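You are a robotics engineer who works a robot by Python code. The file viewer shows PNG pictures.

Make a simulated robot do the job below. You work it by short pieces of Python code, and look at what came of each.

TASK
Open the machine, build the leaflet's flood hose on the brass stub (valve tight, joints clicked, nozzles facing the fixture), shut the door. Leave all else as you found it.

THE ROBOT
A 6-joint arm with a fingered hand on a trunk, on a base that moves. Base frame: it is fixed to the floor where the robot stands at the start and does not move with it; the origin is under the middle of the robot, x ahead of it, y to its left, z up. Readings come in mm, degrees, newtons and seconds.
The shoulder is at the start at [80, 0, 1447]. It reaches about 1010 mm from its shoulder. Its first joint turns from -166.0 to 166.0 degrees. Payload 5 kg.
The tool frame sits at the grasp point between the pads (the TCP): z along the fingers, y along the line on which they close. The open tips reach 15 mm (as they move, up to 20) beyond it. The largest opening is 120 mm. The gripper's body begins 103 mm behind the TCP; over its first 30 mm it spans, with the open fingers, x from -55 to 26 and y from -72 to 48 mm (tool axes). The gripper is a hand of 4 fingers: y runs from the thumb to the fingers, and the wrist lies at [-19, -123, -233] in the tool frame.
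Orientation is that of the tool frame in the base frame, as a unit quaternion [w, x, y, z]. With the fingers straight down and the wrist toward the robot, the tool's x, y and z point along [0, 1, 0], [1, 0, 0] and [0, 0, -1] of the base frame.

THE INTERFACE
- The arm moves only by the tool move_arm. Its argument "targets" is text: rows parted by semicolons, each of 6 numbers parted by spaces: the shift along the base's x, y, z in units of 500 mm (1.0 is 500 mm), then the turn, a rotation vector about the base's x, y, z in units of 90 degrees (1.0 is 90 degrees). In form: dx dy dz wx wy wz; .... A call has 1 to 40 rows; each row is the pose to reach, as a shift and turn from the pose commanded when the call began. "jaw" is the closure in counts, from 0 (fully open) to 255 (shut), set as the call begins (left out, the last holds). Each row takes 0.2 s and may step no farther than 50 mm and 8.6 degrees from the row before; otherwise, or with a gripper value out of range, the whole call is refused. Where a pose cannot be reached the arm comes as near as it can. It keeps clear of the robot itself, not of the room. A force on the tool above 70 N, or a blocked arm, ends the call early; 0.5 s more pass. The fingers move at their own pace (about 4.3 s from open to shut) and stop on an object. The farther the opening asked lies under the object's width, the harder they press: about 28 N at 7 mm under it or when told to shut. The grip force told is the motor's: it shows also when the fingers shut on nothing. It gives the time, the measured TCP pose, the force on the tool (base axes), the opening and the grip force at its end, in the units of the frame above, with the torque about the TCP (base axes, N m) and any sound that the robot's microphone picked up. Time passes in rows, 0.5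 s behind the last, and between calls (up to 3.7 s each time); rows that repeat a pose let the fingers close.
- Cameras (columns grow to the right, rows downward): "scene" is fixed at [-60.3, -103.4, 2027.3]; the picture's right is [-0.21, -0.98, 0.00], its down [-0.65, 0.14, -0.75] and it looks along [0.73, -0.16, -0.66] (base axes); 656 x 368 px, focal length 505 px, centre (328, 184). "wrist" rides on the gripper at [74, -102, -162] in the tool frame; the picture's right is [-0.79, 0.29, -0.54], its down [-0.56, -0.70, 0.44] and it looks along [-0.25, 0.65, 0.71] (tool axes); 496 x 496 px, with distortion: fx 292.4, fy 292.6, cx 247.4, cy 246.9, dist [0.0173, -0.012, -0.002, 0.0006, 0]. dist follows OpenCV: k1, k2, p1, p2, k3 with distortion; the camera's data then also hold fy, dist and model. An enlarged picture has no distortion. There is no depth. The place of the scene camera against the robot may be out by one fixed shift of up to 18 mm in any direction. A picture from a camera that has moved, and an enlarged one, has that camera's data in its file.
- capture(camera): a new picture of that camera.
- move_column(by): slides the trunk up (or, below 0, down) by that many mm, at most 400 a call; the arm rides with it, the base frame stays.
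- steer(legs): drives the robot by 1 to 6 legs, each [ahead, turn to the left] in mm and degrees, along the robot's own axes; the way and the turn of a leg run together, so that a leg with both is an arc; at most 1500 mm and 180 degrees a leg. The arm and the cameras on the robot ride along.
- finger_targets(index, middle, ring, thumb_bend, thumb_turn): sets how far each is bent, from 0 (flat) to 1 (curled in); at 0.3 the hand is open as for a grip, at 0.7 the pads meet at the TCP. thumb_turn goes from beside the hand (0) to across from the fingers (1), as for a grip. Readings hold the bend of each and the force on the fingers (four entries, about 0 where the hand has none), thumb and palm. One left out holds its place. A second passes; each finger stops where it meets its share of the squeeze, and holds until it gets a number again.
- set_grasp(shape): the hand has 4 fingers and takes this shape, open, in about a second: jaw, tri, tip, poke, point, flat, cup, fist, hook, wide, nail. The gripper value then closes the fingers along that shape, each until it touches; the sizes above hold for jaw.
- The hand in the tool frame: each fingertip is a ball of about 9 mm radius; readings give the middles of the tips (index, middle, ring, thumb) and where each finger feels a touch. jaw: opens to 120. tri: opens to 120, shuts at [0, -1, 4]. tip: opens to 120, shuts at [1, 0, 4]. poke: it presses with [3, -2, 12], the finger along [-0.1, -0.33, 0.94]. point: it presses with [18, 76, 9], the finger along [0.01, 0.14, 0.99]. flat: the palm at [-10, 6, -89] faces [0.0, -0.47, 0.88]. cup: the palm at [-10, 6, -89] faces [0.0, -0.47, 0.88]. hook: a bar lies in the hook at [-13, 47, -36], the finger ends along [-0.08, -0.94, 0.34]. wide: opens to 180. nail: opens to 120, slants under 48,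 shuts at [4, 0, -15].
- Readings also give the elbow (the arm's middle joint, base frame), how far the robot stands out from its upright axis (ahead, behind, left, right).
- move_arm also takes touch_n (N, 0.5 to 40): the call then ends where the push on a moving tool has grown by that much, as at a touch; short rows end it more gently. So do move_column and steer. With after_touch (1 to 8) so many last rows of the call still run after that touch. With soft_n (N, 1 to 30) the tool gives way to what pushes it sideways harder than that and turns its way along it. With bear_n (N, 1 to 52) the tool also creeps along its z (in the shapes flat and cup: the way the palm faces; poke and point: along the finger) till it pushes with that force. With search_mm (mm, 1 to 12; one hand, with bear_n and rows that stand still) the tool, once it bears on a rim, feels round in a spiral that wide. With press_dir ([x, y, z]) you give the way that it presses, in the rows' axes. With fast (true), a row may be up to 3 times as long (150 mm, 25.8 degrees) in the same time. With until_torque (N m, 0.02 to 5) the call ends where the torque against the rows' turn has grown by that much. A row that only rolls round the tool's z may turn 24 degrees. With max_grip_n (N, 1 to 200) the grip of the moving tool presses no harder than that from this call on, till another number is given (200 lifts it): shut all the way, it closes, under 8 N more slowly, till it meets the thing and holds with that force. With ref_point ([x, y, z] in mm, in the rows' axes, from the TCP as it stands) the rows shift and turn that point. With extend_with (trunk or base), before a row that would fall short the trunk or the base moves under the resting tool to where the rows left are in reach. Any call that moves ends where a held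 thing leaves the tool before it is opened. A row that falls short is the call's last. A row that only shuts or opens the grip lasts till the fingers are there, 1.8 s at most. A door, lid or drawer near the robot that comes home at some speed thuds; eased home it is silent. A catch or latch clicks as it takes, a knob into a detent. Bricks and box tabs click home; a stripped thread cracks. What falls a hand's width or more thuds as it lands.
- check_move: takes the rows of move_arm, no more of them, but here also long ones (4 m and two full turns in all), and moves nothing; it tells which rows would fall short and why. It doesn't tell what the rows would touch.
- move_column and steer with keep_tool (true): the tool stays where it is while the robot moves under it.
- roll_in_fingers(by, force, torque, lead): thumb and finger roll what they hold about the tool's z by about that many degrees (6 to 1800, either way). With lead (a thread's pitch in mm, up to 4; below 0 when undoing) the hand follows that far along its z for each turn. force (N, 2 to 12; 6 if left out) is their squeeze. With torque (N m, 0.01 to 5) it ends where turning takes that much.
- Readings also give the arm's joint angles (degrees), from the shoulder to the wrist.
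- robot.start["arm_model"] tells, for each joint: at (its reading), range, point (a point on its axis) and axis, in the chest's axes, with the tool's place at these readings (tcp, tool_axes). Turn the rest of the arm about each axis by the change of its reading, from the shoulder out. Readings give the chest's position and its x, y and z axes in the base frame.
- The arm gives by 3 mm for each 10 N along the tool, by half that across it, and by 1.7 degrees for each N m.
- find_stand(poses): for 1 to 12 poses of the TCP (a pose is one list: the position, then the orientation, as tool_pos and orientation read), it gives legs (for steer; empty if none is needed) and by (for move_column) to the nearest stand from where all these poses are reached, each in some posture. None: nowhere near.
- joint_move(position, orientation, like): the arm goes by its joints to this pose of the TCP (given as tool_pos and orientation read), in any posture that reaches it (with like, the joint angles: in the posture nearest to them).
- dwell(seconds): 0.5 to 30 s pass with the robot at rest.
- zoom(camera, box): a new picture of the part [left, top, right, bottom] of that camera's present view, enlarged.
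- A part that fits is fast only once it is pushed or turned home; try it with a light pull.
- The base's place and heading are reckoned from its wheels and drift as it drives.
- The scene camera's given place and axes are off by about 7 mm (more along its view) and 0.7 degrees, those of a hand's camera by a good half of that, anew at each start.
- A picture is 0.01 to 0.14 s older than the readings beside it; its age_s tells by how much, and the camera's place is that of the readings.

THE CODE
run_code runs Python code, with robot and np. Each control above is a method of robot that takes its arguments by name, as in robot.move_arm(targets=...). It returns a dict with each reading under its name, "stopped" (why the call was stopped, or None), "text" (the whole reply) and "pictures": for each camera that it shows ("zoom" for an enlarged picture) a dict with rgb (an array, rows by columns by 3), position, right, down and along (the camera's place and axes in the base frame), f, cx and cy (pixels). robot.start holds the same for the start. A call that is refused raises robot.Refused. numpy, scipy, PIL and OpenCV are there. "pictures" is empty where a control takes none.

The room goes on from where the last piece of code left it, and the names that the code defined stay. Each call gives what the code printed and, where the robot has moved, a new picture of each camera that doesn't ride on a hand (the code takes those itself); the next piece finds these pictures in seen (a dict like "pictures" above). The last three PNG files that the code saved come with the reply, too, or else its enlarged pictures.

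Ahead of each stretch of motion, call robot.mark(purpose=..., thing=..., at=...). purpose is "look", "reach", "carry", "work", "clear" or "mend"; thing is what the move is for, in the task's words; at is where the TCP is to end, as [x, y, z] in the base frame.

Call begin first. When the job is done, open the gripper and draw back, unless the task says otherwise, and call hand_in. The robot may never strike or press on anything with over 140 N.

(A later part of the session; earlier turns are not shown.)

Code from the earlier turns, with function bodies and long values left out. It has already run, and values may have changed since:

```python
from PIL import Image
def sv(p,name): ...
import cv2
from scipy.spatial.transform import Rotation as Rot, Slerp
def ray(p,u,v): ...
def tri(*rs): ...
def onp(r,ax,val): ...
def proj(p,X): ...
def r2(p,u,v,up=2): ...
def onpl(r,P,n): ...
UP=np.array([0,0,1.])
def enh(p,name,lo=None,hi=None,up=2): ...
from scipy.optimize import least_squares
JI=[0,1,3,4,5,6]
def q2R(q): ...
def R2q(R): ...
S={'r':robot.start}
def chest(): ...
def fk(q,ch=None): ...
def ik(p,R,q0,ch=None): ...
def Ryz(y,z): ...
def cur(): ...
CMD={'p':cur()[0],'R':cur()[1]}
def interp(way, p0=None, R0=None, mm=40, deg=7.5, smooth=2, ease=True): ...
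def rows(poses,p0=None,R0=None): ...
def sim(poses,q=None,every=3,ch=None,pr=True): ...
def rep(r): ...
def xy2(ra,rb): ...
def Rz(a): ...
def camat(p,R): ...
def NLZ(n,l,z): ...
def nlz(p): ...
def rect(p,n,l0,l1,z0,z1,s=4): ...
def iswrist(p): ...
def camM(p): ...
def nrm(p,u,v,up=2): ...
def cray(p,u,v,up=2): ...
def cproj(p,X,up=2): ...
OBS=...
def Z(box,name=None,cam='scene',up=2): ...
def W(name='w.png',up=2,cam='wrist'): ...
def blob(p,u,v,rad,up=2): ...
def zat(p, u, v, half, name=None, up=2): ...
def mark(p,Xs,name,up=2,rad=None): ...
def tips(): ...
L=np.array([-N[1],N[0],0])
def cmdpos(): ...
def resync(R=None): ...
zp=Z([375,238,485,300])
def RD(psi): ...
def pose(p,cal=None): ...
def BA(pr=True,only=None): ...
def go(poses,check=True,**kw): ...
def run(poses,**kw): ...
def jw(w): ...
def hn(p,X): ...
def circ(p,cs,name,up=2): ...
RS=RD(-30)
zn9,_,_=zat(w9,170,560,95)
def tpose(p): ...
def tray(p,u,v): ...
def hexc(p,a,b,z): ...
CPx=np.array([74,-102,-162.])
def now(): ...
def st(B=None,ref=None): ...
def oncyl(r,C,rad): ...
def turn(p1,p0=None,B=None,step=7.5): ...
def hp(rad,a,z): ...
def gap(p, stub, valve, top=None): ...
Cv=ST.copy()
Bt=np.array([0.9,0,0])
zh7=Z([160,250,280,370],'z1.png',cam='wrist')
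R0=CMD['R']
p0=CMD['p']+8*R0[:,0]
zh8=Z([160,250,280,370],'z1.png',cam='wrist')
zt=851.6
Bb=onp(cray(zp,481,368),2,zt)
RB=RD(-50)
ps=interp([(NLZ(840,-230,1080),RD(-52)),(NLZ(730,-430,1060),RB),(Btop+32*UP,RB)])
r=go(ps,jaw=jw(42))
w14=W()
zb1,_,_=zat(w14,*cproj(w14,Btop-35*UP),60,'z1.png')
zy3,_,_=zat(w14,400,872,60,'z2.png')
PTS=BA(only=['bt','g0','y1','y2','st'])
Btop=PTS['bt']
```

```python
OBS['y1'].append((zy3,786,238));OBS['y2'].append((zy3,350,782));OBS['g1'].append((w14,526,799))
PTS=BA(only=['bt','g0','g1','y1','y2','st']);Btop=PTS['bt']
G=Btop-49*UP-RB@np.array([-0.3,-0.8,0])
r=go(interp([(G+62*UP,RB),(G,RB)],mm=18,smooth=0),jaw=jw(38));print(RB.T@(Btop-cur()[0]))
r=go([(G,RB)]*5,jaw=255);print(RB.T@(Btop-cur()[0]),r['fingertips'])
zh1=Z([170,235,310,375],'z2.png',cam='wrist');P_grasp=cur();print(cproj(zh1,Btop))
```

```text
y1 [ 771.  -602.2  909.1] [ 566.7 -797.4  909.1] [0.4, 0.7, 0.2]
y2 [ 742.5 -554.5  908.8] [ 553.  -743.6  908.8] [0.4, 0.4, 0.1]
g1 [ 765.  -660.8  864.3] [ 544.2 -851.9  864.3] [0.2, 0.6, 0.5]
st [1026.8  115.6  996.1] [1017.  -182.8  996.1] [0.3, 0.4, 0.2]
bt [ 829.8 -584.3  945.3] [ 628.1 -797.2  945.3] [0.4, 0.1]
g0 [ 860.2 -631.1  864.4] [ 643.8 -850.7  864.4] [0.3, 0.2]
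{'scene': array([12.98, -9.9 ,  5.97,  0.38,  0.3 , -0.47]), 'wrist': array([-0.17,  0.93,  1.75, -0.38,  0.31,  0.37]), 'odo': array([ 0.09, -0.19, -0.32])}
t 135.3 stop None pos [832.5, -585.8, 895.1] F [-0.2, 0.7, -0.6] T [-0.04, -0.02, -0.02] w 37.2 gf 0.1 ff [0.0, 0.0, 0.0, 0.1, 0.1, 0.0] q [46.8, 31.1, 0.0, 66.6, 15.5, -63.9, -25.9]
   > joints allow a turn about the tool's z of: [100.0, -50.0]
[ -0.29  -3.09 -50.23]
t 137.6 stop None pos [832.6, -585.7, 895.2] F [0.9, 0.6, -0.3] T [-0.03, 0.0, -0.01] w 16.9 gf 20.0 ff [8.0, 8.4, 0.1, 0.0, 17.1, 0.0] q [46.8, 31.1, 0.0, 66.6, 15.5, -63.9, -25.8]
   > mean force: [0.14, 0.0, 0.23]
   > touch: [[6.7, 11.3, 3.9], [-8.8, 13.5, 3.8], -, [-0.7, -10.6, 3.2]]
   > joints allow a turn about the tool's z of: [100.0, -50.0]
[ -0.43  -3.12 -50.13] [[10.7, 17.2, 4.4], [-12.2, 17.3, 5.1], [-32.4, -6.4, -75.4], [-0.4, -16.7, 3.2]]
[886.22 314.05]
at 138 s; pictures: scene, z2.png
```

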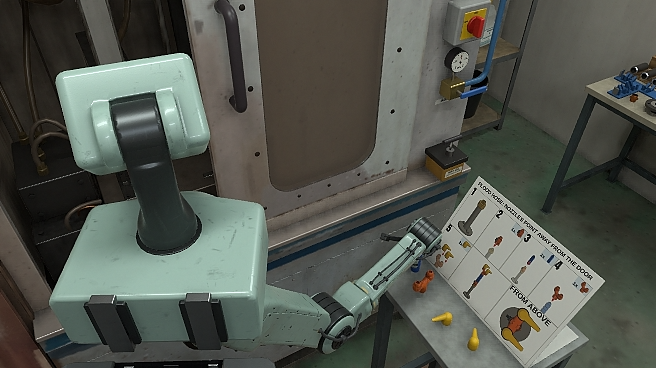

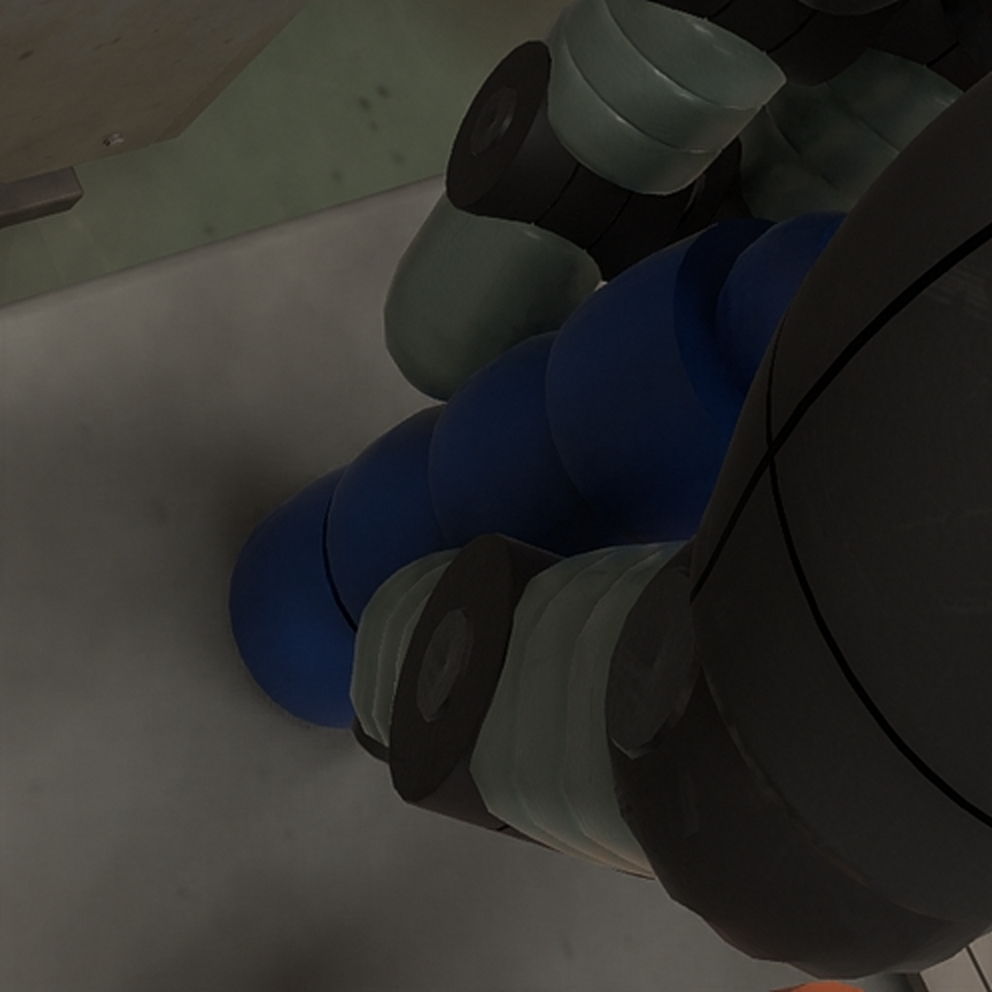

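```python
robot.mark(purpose='carry',thing='blue hose',at=(Cv+30*UP).tolist())
Bh=np.array([-0.6,1.0,42.])
T=Cv+28*UP-RS@Bh
ps=[(G+4*UP,RB),(G+14*UP,RB)]+interp([(G+90*UP,RB),(NLZ(740,-440,1070),RD(-45)),(NLZ(870,-235,1098),RS),(T,RS)],p0=G+14*UP,R0=RB);sim(ps,every=5)
r=go(ps);print(r['fingertips']);st(Bh,Cv)
zh2=Z([170,235,310,375],'z1.png',cam='wrist')
P,R=tpose(zh2);circ(zh2,[(Cv,5.3),(Cv-13*UP,12)]+[(P+R@(Bh-[0,0,k]),rr) for k,rr in ((0,12.3),(20,12.3),(78.5,12))],'z2.png')
```

```text
0 [ 831. -585.  900.] q [ 47.  31.  68.  16. -65. -26.] dq1 el [ 532. -246. 1118.] wr [ 717. -533. 1133.] 
5 [ 831. -524.  999.] q [ 43.  27.  92.  13. -84. -19.] dq7 el [ 531. -219. 1102.] wr [ 717. -474. 1232.] 
10 [ 833. -334. 1042.] q [ 28.  14. 121.   5. -98.  -6.] dq5 el [ 507. -125. 1061.] wr [ 717. -290. 1275.] 
15 [ 853. -145. 1078.] q [   2.   11.  134.   -8. -108.    7.] dq6 el [ 512.  -65. 1054.] wr [ 733. -112. 1311.] 
20 [ 921.   32. 1098.] q [ -22.   20.  125.  -16. -109.   15.] dq4 el [ 572.   -6. 1078.] wr [ 797.   41. 1331.] 
24 [1026.  117. 1106.] q [ -29.   34.  101.  -19. -101.   23.] dq5 el [ 645.   40. 1130.] wr [ 902.  126. 1339.] 
t 143.2 stop None pos [1025.1, 116.0, 1107.5] F [-0.5, 0.2, -0.5] T [0.0, 0.02, 0.03] w 16.5 gf 27.3 ff [11.8, 13.4, 0.1, 0.1, 25.7, 0.0] q [-29.0, 33.5, 0.0, 100.6, -19.3, -101.0, 23.0]
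   > touch: [[7.9, 11.2, 3.5], [-7.8, 12.3, 4.5], -, [-0.7, -9.6, 2.8]]
   > joints allow a turn about the tool's z of: [40.0, -110.0]
[[10.7, 17.2, 4.4], [-11.7, 17.8, 3.5], [-32.9, -5.5, -78.5], [-0.4, -16.7, 3.2]]
off [-0.57 -0.96 29.3 ] [-0.82 -0.74 29.5 ] cmd [ 0.  0. 28.] psi -30.4 z [ 0. -0. -1.]
at 143 s; pictures: scene, z1.png, z2.png
```

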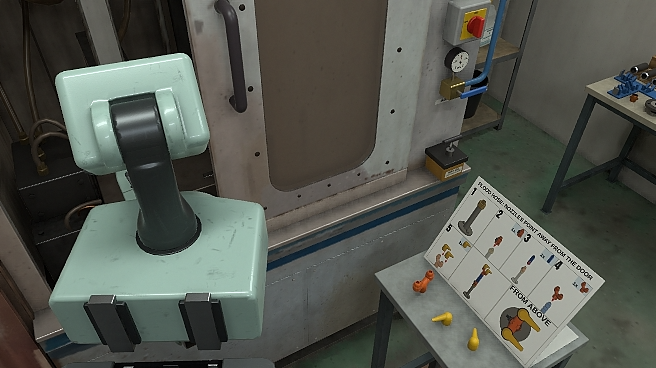

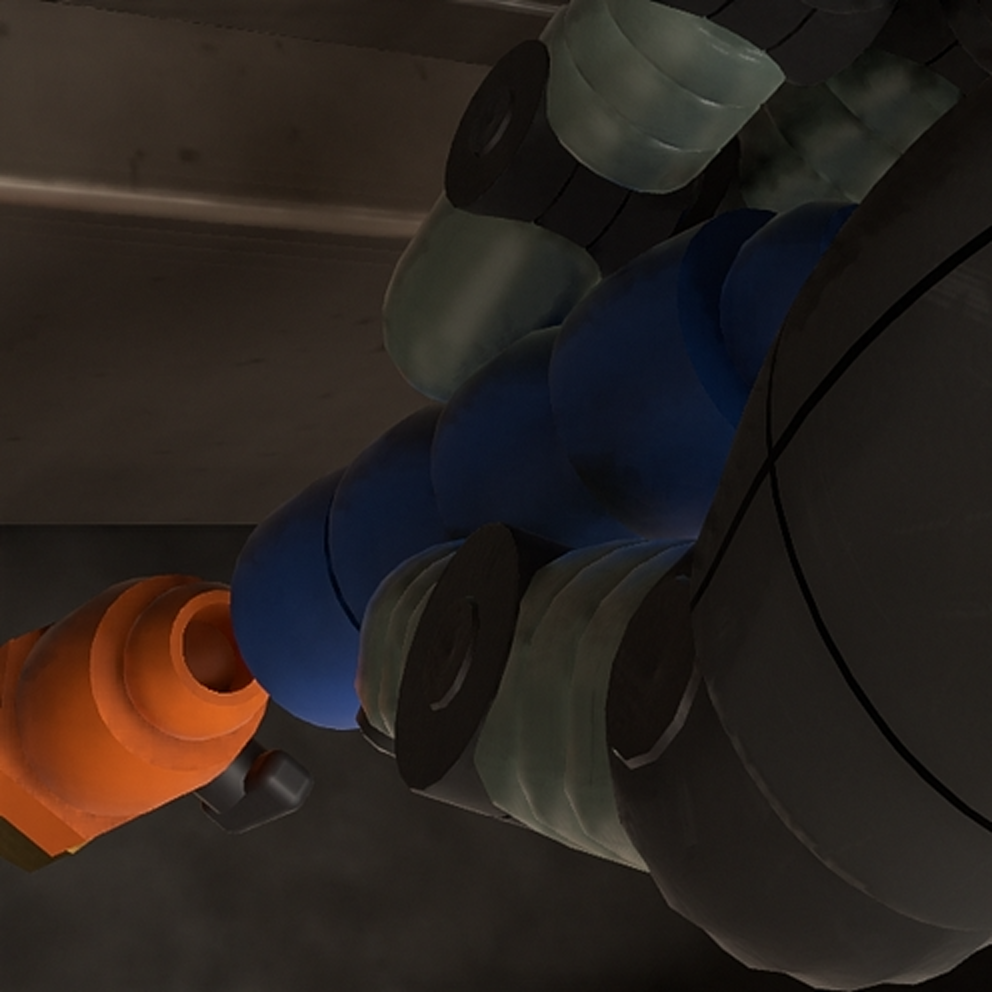

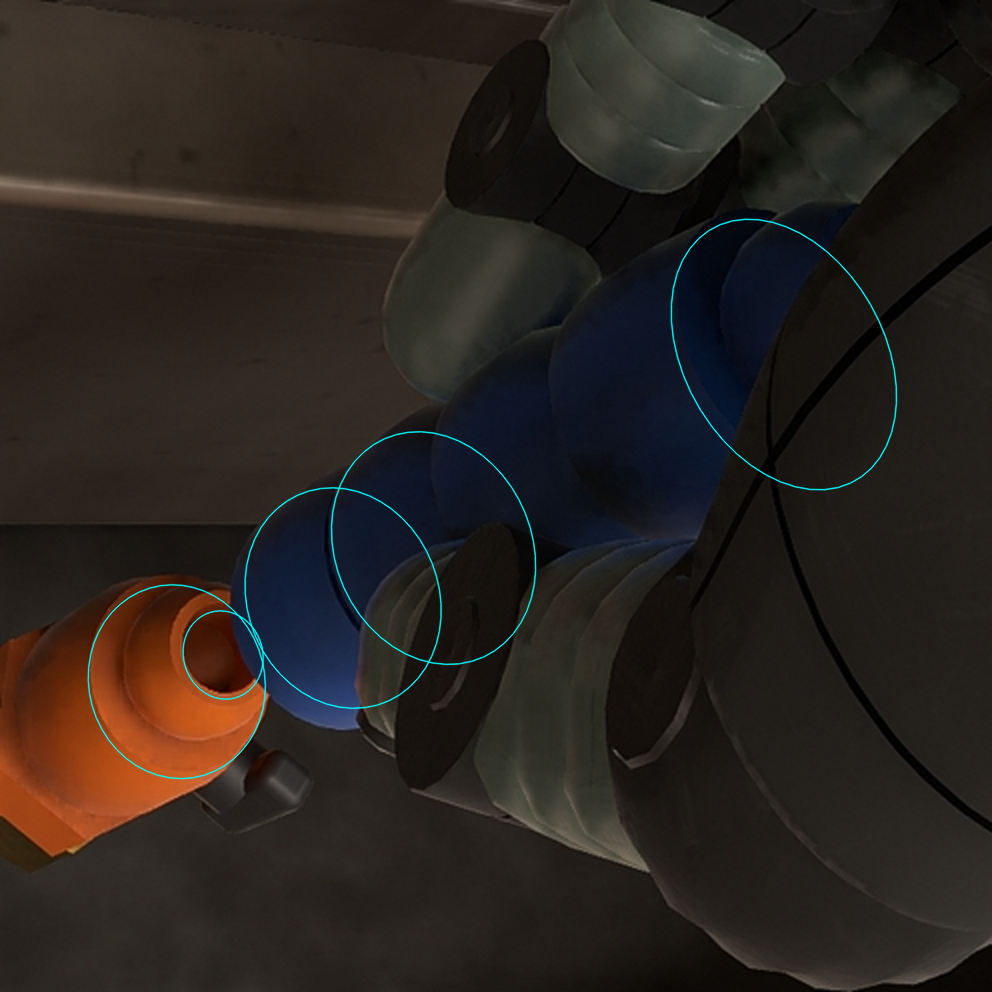

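```python
def cfit(p,pts,z,rad=None,tool=True):
    X=np.array([onp((tray if tool else cray)(p,*uv),2,z)[:2] for uv in pts]);c0=X.mean(0)
    o=(tray if tool else cray)(p,*pts[0])[0][:2];c0=c0+4*(c0-o)/np.linalg.norm(c0-o)
    if rad is None:
        s=least_squares(lambda x:np.linalg.norm(X-x[:2],axis=1)-x[2],np.r_[c0,12]);print('rad',s.x[2])
    else: s=least_squares(lambda x:np.linalg.norm(X-x,axis=1)-rad,c0)
    return np.r_[s.x[:2],z]
print(cfit(zb1,[(176,640),(185,690),(210,725),(245,747),(280,752)],Btop[2]-91.5,tool=False)-Btop)
b=cfit(zh2,[(231,597),(240,650),(270,697),(310,722),(345,729)],42,12.7);t=cfit(zh2,[(679,290),(685,330),(705,375),(735,415),(692,240),(720,215),(750,208)],42-78.5,12);print(b,t)
vt=onp(cray(zh2,225,648),2,Cv[2]);print(nlz(vt-Cv))
def align(R,ax):
    a=R@ax/np.linalg.norm(ax);c=np.cross(a,-UP);return Rot.from_rotvec(c/np.linalg.norm(c)*np.arcsin(np.linalg.norm(c))).as_matrix()@R
Bh=b;RA=align(RS,b-t);print(np.degrees(Rot.from_matrix(RA@RS.T).magnitude()))
T=Cv+0.5*(vt-Cv)+2*UP-RA@Bh
r=go(interp([(T,RA)],mm=9));st(Bh,Cv)
zh3=Z([170,235,310,375],cam='wrist');P,R=tpose(zh3);circ(zh3,[(Cv-13*UP,12),(P+R@Bh,12.7)],'z1.png')
```

```text
rad 12.276044182908253
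[ -0.23   0.23 -91.5 ]
[-0.28 -1.21 42.  ] [ -1.13   3.27 -36.5 ]
[ 0.73 -0.33  0.  ]
3.331117568311412
t 144.3 stop None pos [1026.3, 115.4, 1080.1] F [-0.4, 0.9, -0.4] T [0.02, 0.02, 0.01] w 16.5 gf 27.8 ff [11.9, 13.4, 0.1, 0.1, 25.7, 0.0] q [-30.0, 29.7, 0.0, 100.7, -21.5, -95.1, 24.3]
   > touch: [[7.8, 10.1, 4.4], [-8.9, 12.9, 4.2], -, [-1.0, -9.4, 3.2]]
   > joints allow a turn about the tool's z of: [50.0, -120.0]
off [ 1.29 -1.48  3.64] [ 0.14 -1.92  2.11] cmd [ 0.36 -0.16  2.  ] psi -30.3 z [ 0.05 -0.04 -1.  ]
at 144 s; pictures: scene, z1.png
```

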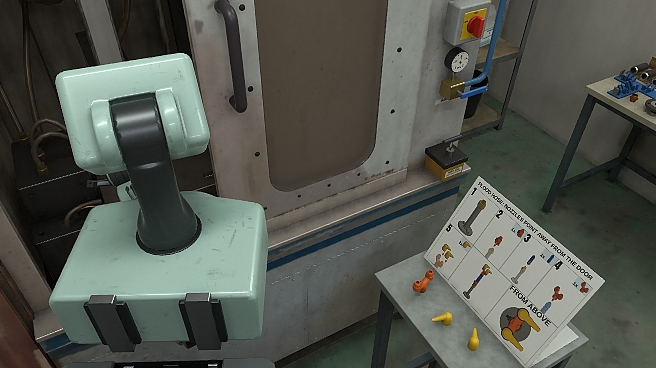

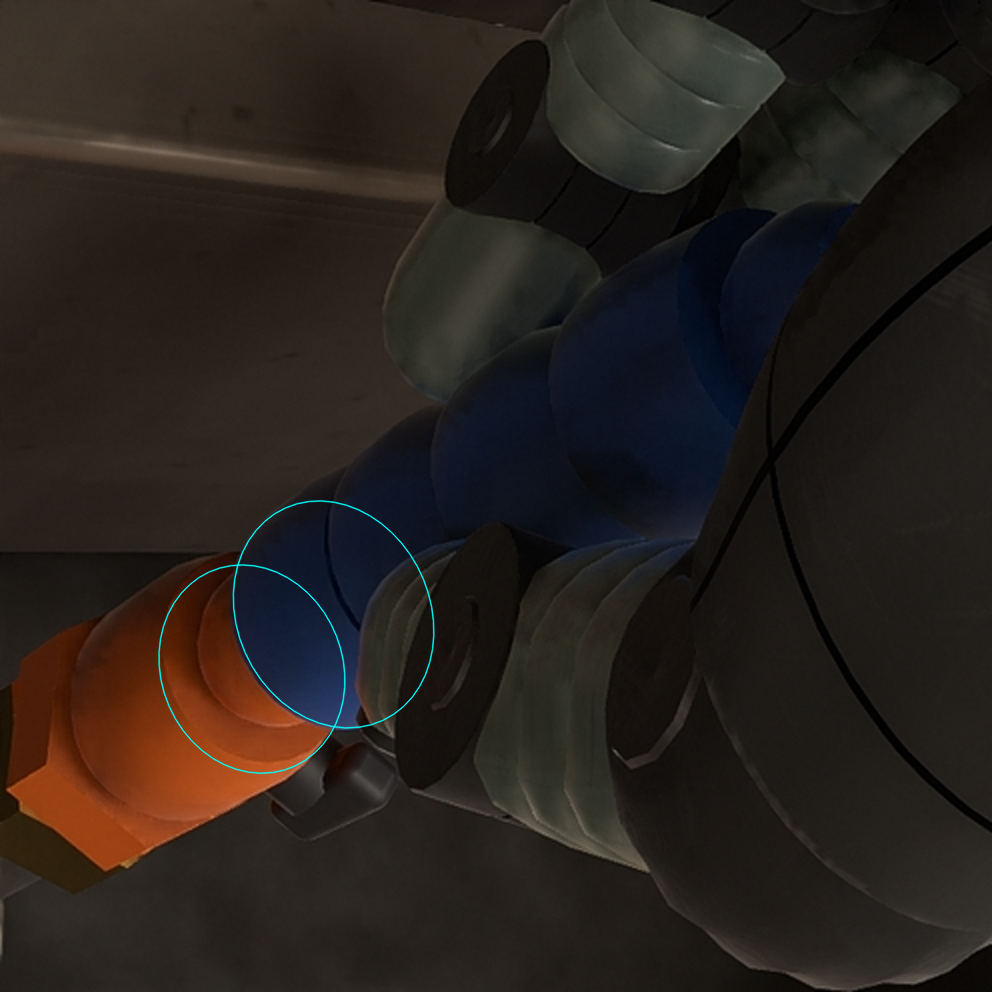

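```python
robot.mark(purpose='work',thing='blue hose onto the valve',at=(Cv-13*UP-RA@Bh).tolist())
T=CMD['p']+0.8*L
r=go([(T,RA)]*7,bear_n=7,press_dir=[0,0,-1]);st(Bh,Cv);print(r['fingertips'])
zh3=Z([170,235,310,375],'z1.png',cam='wrist')
```

```text
t 146.0 stop None pos [1025.8, 117.3, 1067.5] F [0.1, 1.6, 4.6] T [0.08, 0.07, 0.01] w 16.5 gf 27.6 ff [12.1, 13.3, 0.1, 0.0, 27.3, 0.1] q [-30.1, 28.6, 0.0, 99.9, -21.4, -93.2, 25.1]
   > mean force: [-0.74, 0.95, 1.5]
   > touch: [[8.0, 10.6, 4.1], [-9.0, 12.7, 4.1], -, [-1.4, -9.6, 3.0]]
   > joints allow a turn about the tool's z of: [60.0, -130.0]
   > heard: snap
off [ 1.87 -0.72 -9.95] [  0.29   0.07 -10.49] cmd [  0.23   0.07 -14.09] psi -30.2 z [ 0.05 -0.04 -1.  ]
[[10.7, 17.2, 4.4], [-11.7, 17.8, 3.5], [-32.9, -5.5, -78.5], [-0.4, -16.7, 3.2]]
at 146 s; pictures: scene, z1.png
```

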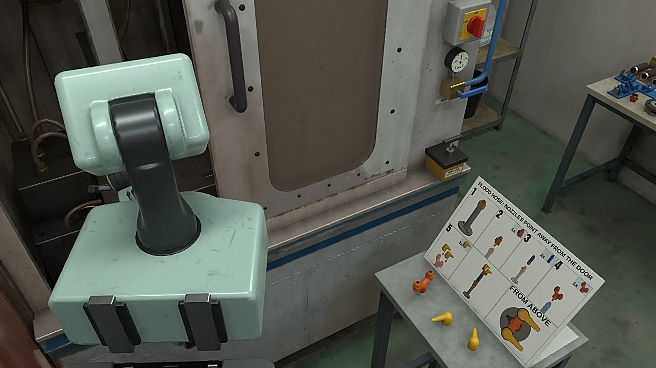

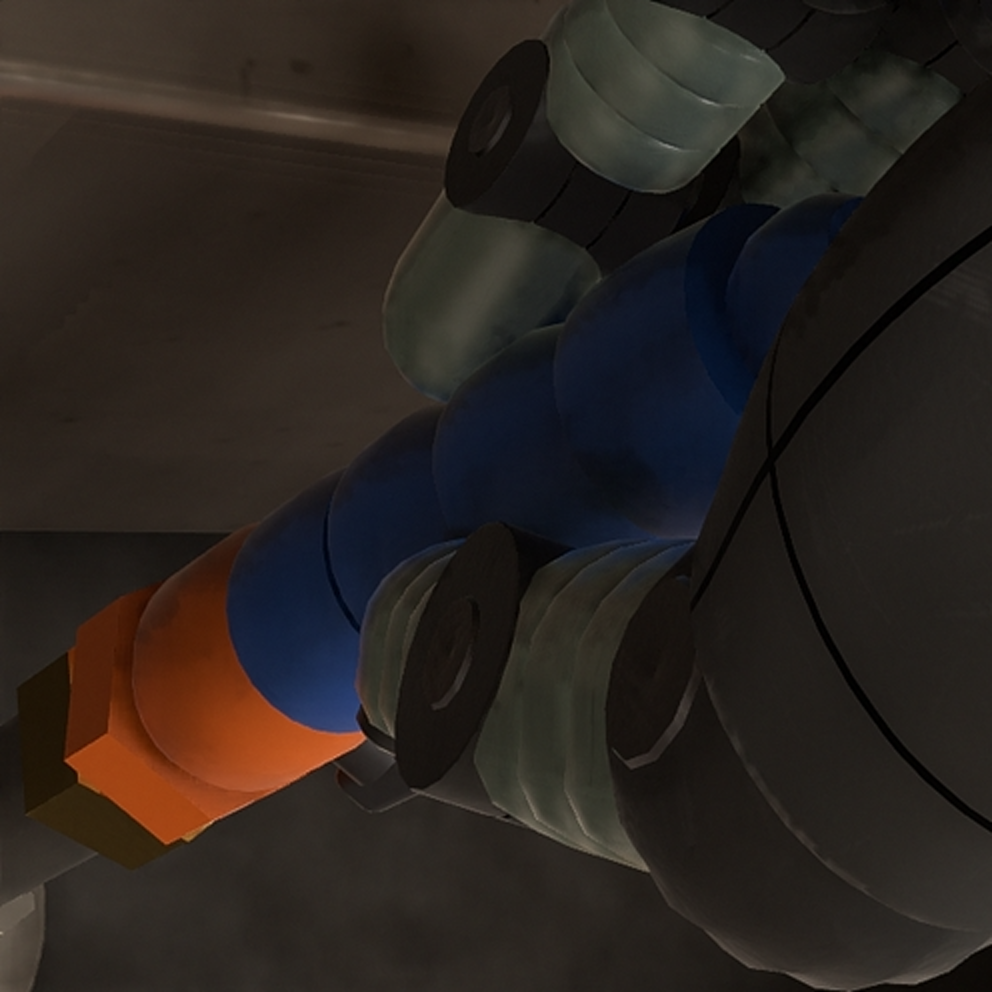

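```python
T=CMD['p'].copy()
r=go([(T,RA)]*4,bear_n=15,press_dir=[0,0,-1]);st(Bh,Cv)
zz=cur()[0][2];T=CMD['p'].copy();T[2]=zz+5.0
r=go(interp([(T,RA)],mm=3,ease=False)+[(T,RA)]*2);st(Bh,Cv)
zh4=Z([170,235,310,375],'z1.png',cam='wrist')
```

```text
t 147.0 stop None pos [1025.5, 117.6, 1066.5] F [-2.8, 1.3, 15.5] T [0.06, 0.15, 0.03] w 17.2 gf 27.7 ff [10.9, 13.6, 0.0, 0.1, 30.1, 0.1] q [-30.0, 28.5, 0.0, 99.8, -21.2, -92.6, 25.3]
   > mean force: [-1.88, 1.39, 11.49]
   > touch: [[6.5, 10.3, 3.8], [-9.0, 12.6, 4.0], -, [-1.4, -9.7, 4.0]]
   > joints allow a turn about the tool's z of: [60.0, -140.0]
off [  1.19  -0.86 -10.8 ] [  0.48   0.6  -11.49] cmd [  0.23   0.07 -20.09] psi -30.3 z [ 0.06 -0.04 -1.  ]
t 148.5 stop None pos [1025.8, 117.2, 1067.4] F [-2.3, 2.4, -5.1] T [0.08, 0.07, 0.02] w 16.6 gf 27.7 ff [10.2, 12.0, 0.1, 0.0, 26.3, 0.0] q [-30.0, 28.8, 0.0, 99.9, -21.1, -93.6, 25.0]
   > mean force: [-2.02, 1.95, -4.99]
   > touch: [[7.5, 10.5, 3.4], [-9.2, 12.2, 3.6], -, [-0.9, -10.0, 2.9]]
   > joints allow a turn about the tool's z of: [60.0, -130.0]
off [ 1.98  0.23 -9.47] [  0.17   0.21 -10.6 ] cmd [ 0.23  0.07 -6.5 ] psi -30.3 z [ 0.04 -0.04 -1.  ]
at 149 s; pictures: scene, z1.png
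```

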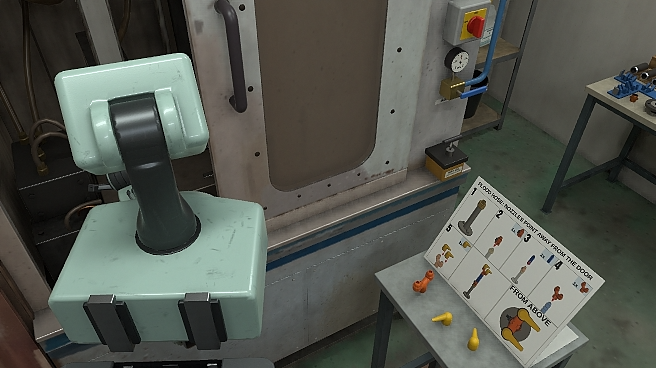

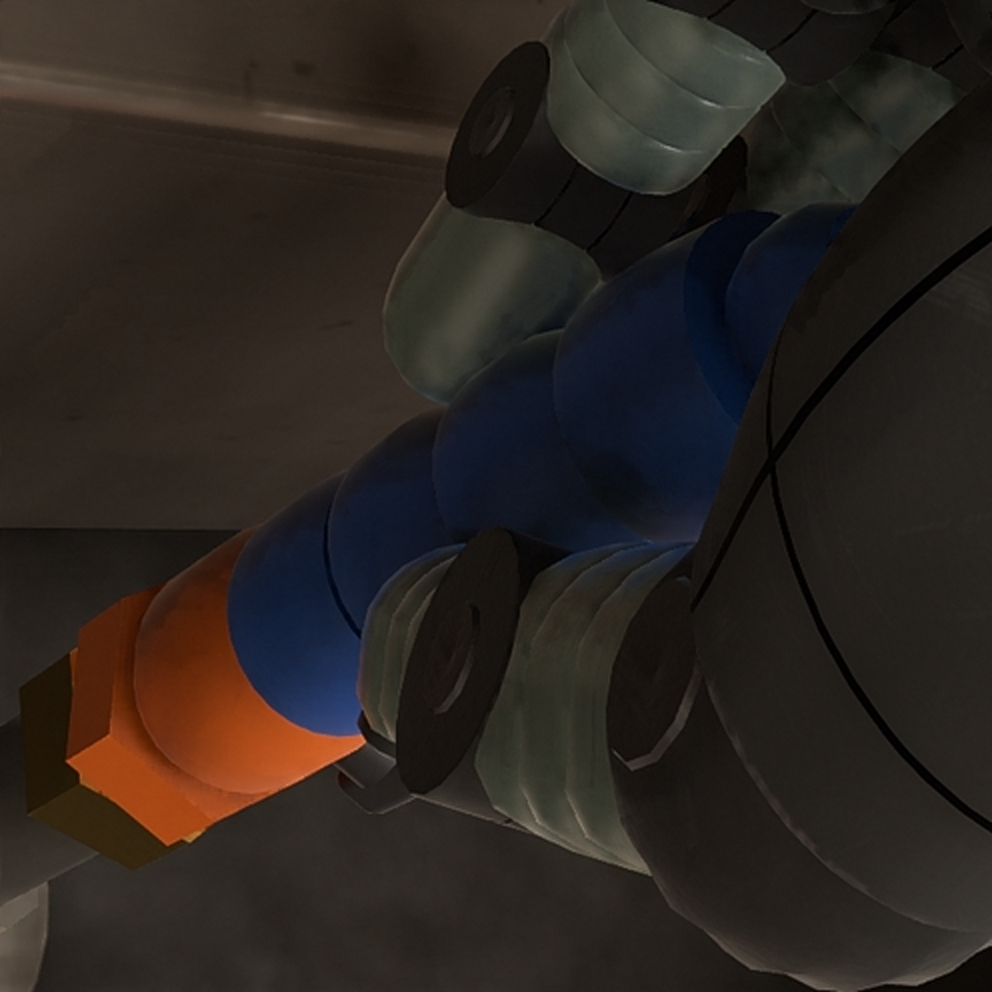

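```python
def RT_(psi,t,s=0): return RD(psi)@Rot.from_euler('y',t,degrees=True).as_matrix()@Rot.from_euler('x',-s,degrees=True).as_matrix()
print(nlz(RT_(-90,15)[:,2]))
YC=(PTS['y1']+PTS['y2'])/2;d=nlz(PTS['y1']-PTS['y2']);aY=np.degrees(np.arctan2(d[1],d[0]));print(nlz(YC),aY,np.linalg.norm(d))
cp,cR=chest();print(cp,S['r']['trunk travel left (down, up)'])
for t in (8,15):
  tests=[('Ypick',YC-17*UP,aY),('Yset',NLZ(1017,-182,1142),-90),('Yhover',NLZ(1017,-182,1185),-90),('nLset',NLZ(1017,-154,1167),-90),('nLhover',NLZ(1017,-154,1205),-90),('nRhover',NLZ(1017,-210,1205),-90),('n1',NLZ(442,-768,872),-12),('n2',NLZ(350,-780,872),-132)]
  for dz in (-30,110):
    ch=(cp+[0,0,dz],cR);print('tilt',t,'dz',dz)
    for nm,p,psi in tests:
        if dz<0 and nm not in('n1','n2'): continue
        v=p-ch[0];q,e=ik(p,RT_(psi,t),[-np.degrees(np.arctan2(v[1],v[0]-80))-10,40,0,70,0,-70,20],ch);pts=fk(q,ch)[2]
        print('  ',nm,q[JI].round(0),'e%.0f'%e,'el',nlz(pts[3]).round(0),'wr',nlz(pts[5]).round(0),'cam',nlz(p+RT_(psi,t)@CPx).round(0))
Image.fromarray(cv2.resize(zn9['rgb'],None,fx=2,fy=2,interpolation=cv2.INTER_CUBIC)).save('z1.png')
```

```text
[ 0.26  0.   -0.97]
[ 559.88 -770.52  908.95] -75.72311300902801 55.57983684593421
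[ 322.8  -25.4 1448.9] [-726.0, 114.0]
tilt 8 dz -30
   n1 [ 69.  42.  47.  38. -92. -80.] e0 el [ 344. -455. 1142.] wr [ 311. -793. 1100.] cam [ 353. -697. 1043.]
   n2 [ 61.  18.  88. -21. -75.  47.] e0 el [ 380. -317. 1042.] wr [ 394. -654. 1100.] cam [ 456. -738. 1043.]
tilt 8 dz 110
   Ypick [ 51.  22.  62.  11. -48.  -4.] e0 el [ 411. -337. 1193.] wr [ 479. -664. 1120.] cam [ 584. -659. 1063.]
   Yset [ -36.   37.   79.  -40. -110.   85.] e0 el [ 647. -110. 1255.] wr [ 965.  -59. 1370.] cam [1068.  -80. 1313.]
   Yhover [ -36.   40.   82.  -42. -114.   81.] e0 el [ 660. -108. 1268.] wr [ 965.  -59. 1413.] cam [1068.  -80. 1356.]
   nLset [ -39.   39.   79.  -42. -113.   85.] e0 el [ 655.  -95. 1266.] wr [ 965.  -31. 1395.] cam [1068.  -52. 1338.]
   nLhover [ -39.   42.   82.  -43. -117.   82.] e0 el [ 667.  -93. 1278.] wr [ 965.  -31. 1433.] cam [1068.  -52. 1376.]
   nRhover [ -33.   41.   84.  -42. -114.   78.] e0 el [ 665. -121. 1272.] wr [ 965.  -87. 1433.] cam [1068. -108. 1376.]
   n1 [ 68.  49.  12.  41. -66. -99.] e29 el [ 343. -484. 1317.] wr [ 317. -760. 1117.] cam [ 353. -697. 1043.]
   n2 [ 61.  19.  63. -25. -52.  57.] e0 el [ 380. -323. 1184.] wr [ 394. -654. 1100.] cam [ 456. -738. 1043.]
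tilt 15 dz -30
   n1 [ 69.  52.  27.  38. -89. -83.] e0 el [ 338. -495. 1195.] wr [ 305. -820. 1092.] cam [ 348. -718. 1048.]
   n2 [ 63.  15.  91. -15. -70.  48.] e0 el [ 373. -299. 1034.] wr [ 373. -636. 1092.] cam [ 440. -724. 1048.]
tilt 15 dz 110
   Ypick [ 54.  23.  60.  21. -48. -10.] e0 el [ 402. -343. 1195.] wr [ 453. -671. 1112.] cam [ 563. -664. 1068.]
   Yset [ -36.   33.   85.  -41. -106.   89.] e0 el [ 624. -111. 1236.] wr [ 938.  -59. 1362.] cam [1047.  -80. 1318.]
   Yhover [ -36.   36.   88.  -42. -110.   85.] e0 el [ 638. -109. 1248.] wr [ 938.  -59. 1405.] cam [1047.  -80. 1361.]
   nLset [ -39.   35.   86.  -42. -109.   89.] e0 el [ 633.  -97. 1246.] wr [ 938.  -31. 1387.] cam [1047.  -52. 1343.]
   nLhover [ -39.   38.   88.  -43. -113.   85.] e0 el [ 646.  -94. 1257.] wr [ 938.  -31. 1425.] cam [1047.  -52. 1381.]
   nRhover [ -34.   37.   90.  -42. -111.   81.] e0 el [ 645. -121. 1252.] wr [ 938.  -87. 1425.] cam [1047. -108. 1381.]
   n1 [ 68.  49.  12.  40. -70. -95.] e49 el [ 342. -486. 1320.] wr [ 315. -764. 1123.] cam [ 348. -718. 1048.]
   n2 [ 63.  16.  66. -20. -47.  56.] e0 el [ 373. -304. 1176.] wr [ 373. -636. 1092.] cam [ 440. -724. 1048.]
at 149 s; pictures: z1.png
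```

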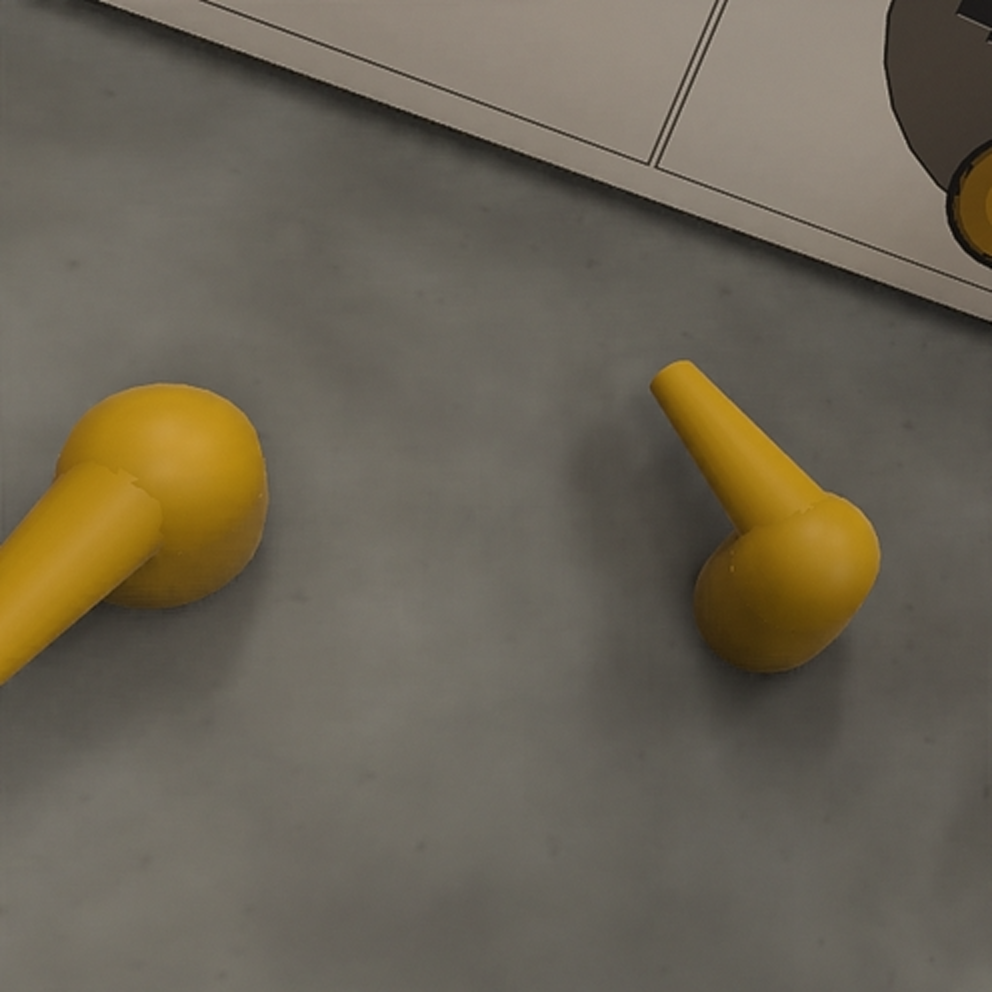

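```python
robot.mark(purpose='clear',thing='blue hose',at=(CMD['p']+106*UP).tolist())
T=CMD['p']-3.5*UP
r=go([(T,RA)]*3,jaw=jw(100))
def column(by):
    r=robot.move_column(by=by);rep(r);resync()
column(110)
w15=W();zb2,_,_=zat(w15,*cproj(w15,Cv+50*UP),60,'z2.png')
RY=RT_(aY,12);GY=YC-17*UP
robot.mark(purpose='reach',thing='Y piece',at=GY.tolist())
ps=interp([(NLZ(850,-215,1130),RT_(-40,5)),(NLZ(730,-430,1060),RT_(-58,9)),(GY+65*UP,RY)]);sim(ps,every=4)
r=go(ps);print(r['fingertips'])
w16=W();zy4,_,_=zat(w16,*cproj(w16,YC-20*UP),60,'z1.png');print(cproj(zy4,PTS['y1']),cproj(zy4,PTS['y2']))
```

```text
t 149.6 stop None pos [1026.2, 116.8, 1067.7] F [-0.6, 0.7, 0.0] T [0.01, 0.03, -0.02] w 32.6 gf 0.1 ff [0.0, 0.0, 0.0, 0.1, 0.1, 0.0] q [-30.1, 28.7, 0.0, 99.9, -21.4, -93.3, 25.1]
   > mean force: [-0.36, 0.32, -0.32]
   > joints allow a turn about the tool's z of: [60.0, -130.0]
t 151.5 stop None pos [1025.8, 117.8, 1176.9] F [-0.3, -0.3, 0.6] T [0.03, 0.01, 0.0] w 100.1 gf 0.0 ff [0.0, 0.0, 0.0, 0.0, 0.0, 0.1] q [-30.1, 28.7, 0.0, 100.0, -21.4, -93.3, 25.1]
0 [1003.  104. 1170.] q [-29.  25. 105. -21. -95.  25.] dq5 el [ 599.   27. 1205.] wr [ 867.  119. 1396.] 
4 [ 885.   29. 1130.] q [-23.   7. 126. -18. -99.  30.] dq4 el [ 488.  -21. 1157.] wr [ 756.   41. 1360.] 
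8 [ 843. -112. 1087.] q [ -3.  -3. 129. -10. -89.  26.] dq6 el [ 417.  -43. 1148.] wr [ 713.  -83. 1315.] 
12 [ 813. -260. 1044.] q [ 21.  -4. 121.   0. -80.  15.] dq6 el [ 413.  -48. 1148.] wr [ 684. -216. 1271.] 
16 [ 786. -410. 1003.] q [ 40.   5. 104.   8. -72.   4.] dq5 el [ 447.  -96. 1154.] wr [ 660. -353. 1228.] 
20 [ 761. -553.  964.] q [ 51.  18.  80.  13. -61.  -2.] dq6 el [ 478. -182. 1180.] wr [ 640. -483. 1188.] 
21 [ 757. -578.  957.] q [ 53.  21.  74.  14. -59.  -4.] dq6 el [ 483. -202. 1189.] wr [ 636. -508. 1181.] 
t 156.5 stop None pos [754.1, -577.2, 958.9] F [-0.2, 0.3, -0.4] T [-0.03, 0.01, -0.02] w 100.1 gf 0.0 ff [0.0, 0.0, 0.0, 0.1, 0.1, 0.1] q [52.8, 20.5, 0.0, 74.4, 13.9, -58.7, -3.3]
   > joints allow a turn about the tool's z of: [100.0, -70.0]
[[12.2, 59.6, 4.8], [-10.8, 59.0, 4.7], [-32.5, -7.8, -65.1], [-0.2, -59.9, 4.4]]
[637.06 199.99] [450.34 702.17]
at 157 s; pictures: scene, z2.png, w.png, z1.png
```

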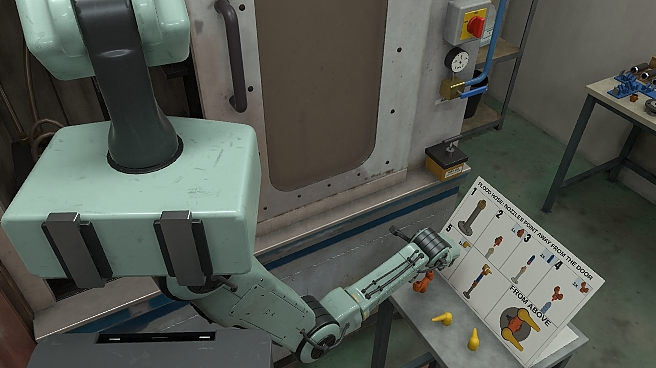

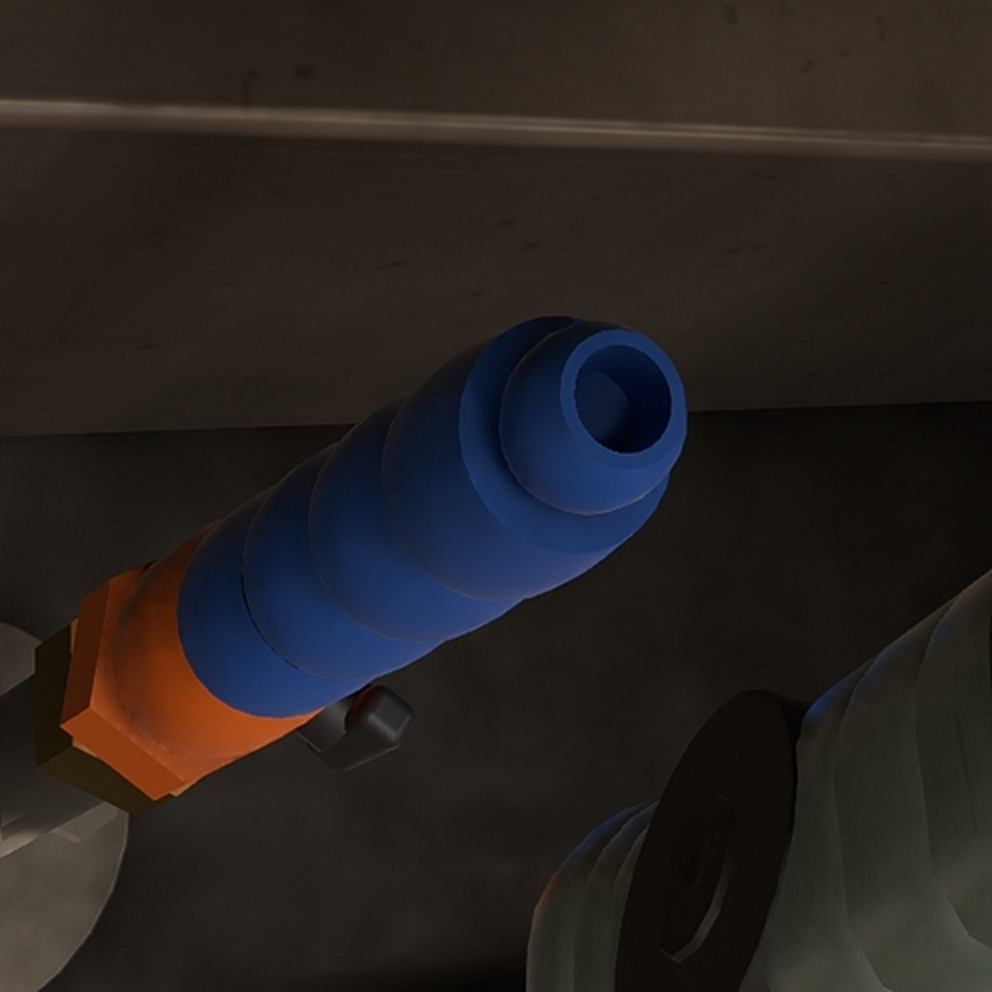

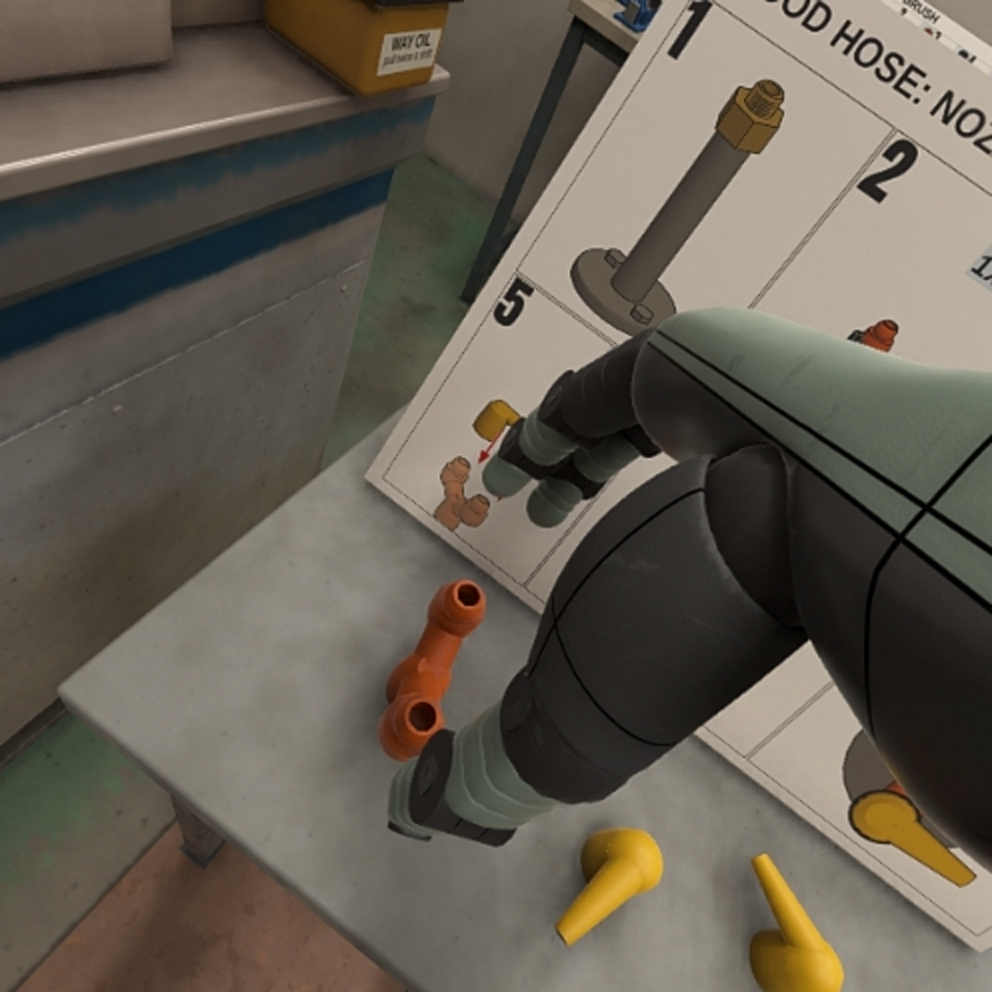

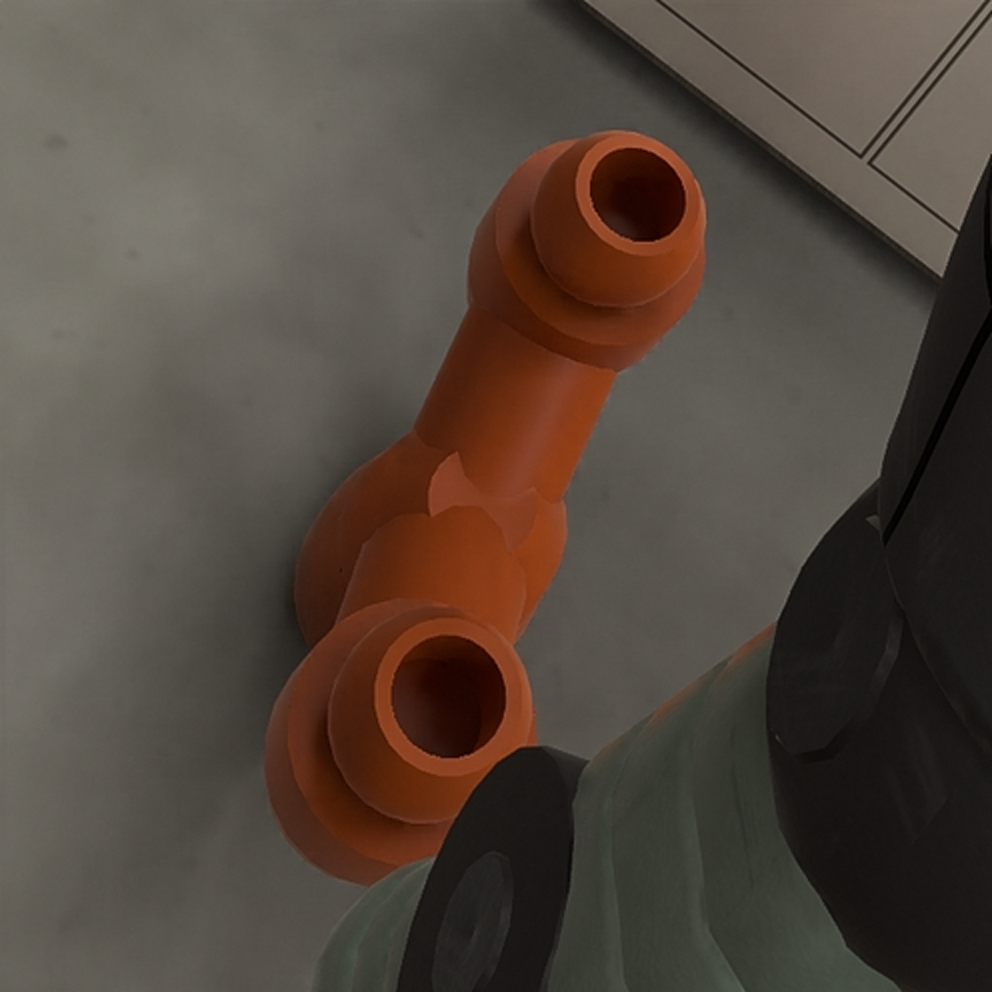

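```python
zn16,_,_=zat(w16,700,880,85,'z2.png')
OBS['y1'].append((zy4,638,194));OBS['y2'].append((zy4,448,696));OBS['g1'].append((zy4,865,160));OBS['g0'].append((w16,383,478))
PTS=BA(only=['y1','y2','st']);YC=(PTS['y1']+PTS['y2'])/2
HT=onpl(cray(zb2,623,398),Cv,hn(zb2,Cv));print('hose top',nlz(HT-Cv))
gap(zb2,[(76,618),(74,745)],[(83,600),(60,724),(155,800)],(623,398))
err=(now()[0]+cur()[0])/2-CMD['p'];print(err)
GY=YC-21*UP-RY@np.array([0.2,1.0,4.5])
r=go(interp([(GY+35*UP-0.4*err,RY),(GY-0.4*err,RY)],mm=16,smooth=0),jaw=jw(94));print(RY.T@(GY-cur()[0]),RY.T@(GY-now()[0]))
zh1=Z([165,225,325,385],'z1.png',cam='wrist');print(cproj(zh1,PTS['y1']),cproj(zh1,PTS['y2']))
```

```text
y1 [ 771.1 -602.   909.8] [ 566.8 -797.3  909.8] [0.3, 0.8, 0.3, 0.3]
y2 [ 742.7 -554.4  909.3] [ 553.2 -743.6  909.3] [0.3, 0.4, 0.3, 0.3]
st [1026.7  115.5  996.2] [1016.9 -182.8  996.2] [0.3, 0.4, 0.2]
{'scene': array([12.83, -9.41,  6.27,  0.41,  0.3 , -0.47]), 'wrist': array([-0.03,  1.06,  1.7 , -0.37,  0.3 ,  0.37]), 'odo': array([ 0.03, -0.34, -0.32])}
hose top [ 1.46  0.68 81.21]
shift [ 1.96 -0.16] gap -0.87 angle 49.0 res 2.7
top [ -0.08  -0.04 129.66]
[-2.16  1.12  2.38]
t 158.1 stop None pos [755.6, -576.8, 891.9] F [0.1, 0.2, 0.3] T [0.01, 0.03, 0.01] w 93.1 gf 0.1 ff [0.0, 0.1, 0.0, 0.0, 0.0, 0.0] q [52.8, 22.0, 0.0, 60.7, 16.2, -46.9, -7.2]
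   > joints allow a turn about the tool's z of: [80.0, -50.0]
[-0.51  0.87 -1.16] [ 1.13 -0.12 -2.37]
[626.2  198.29] [482.16 639.7 ]
at 158 s; pictures: scene, z2.png, z1.png
```

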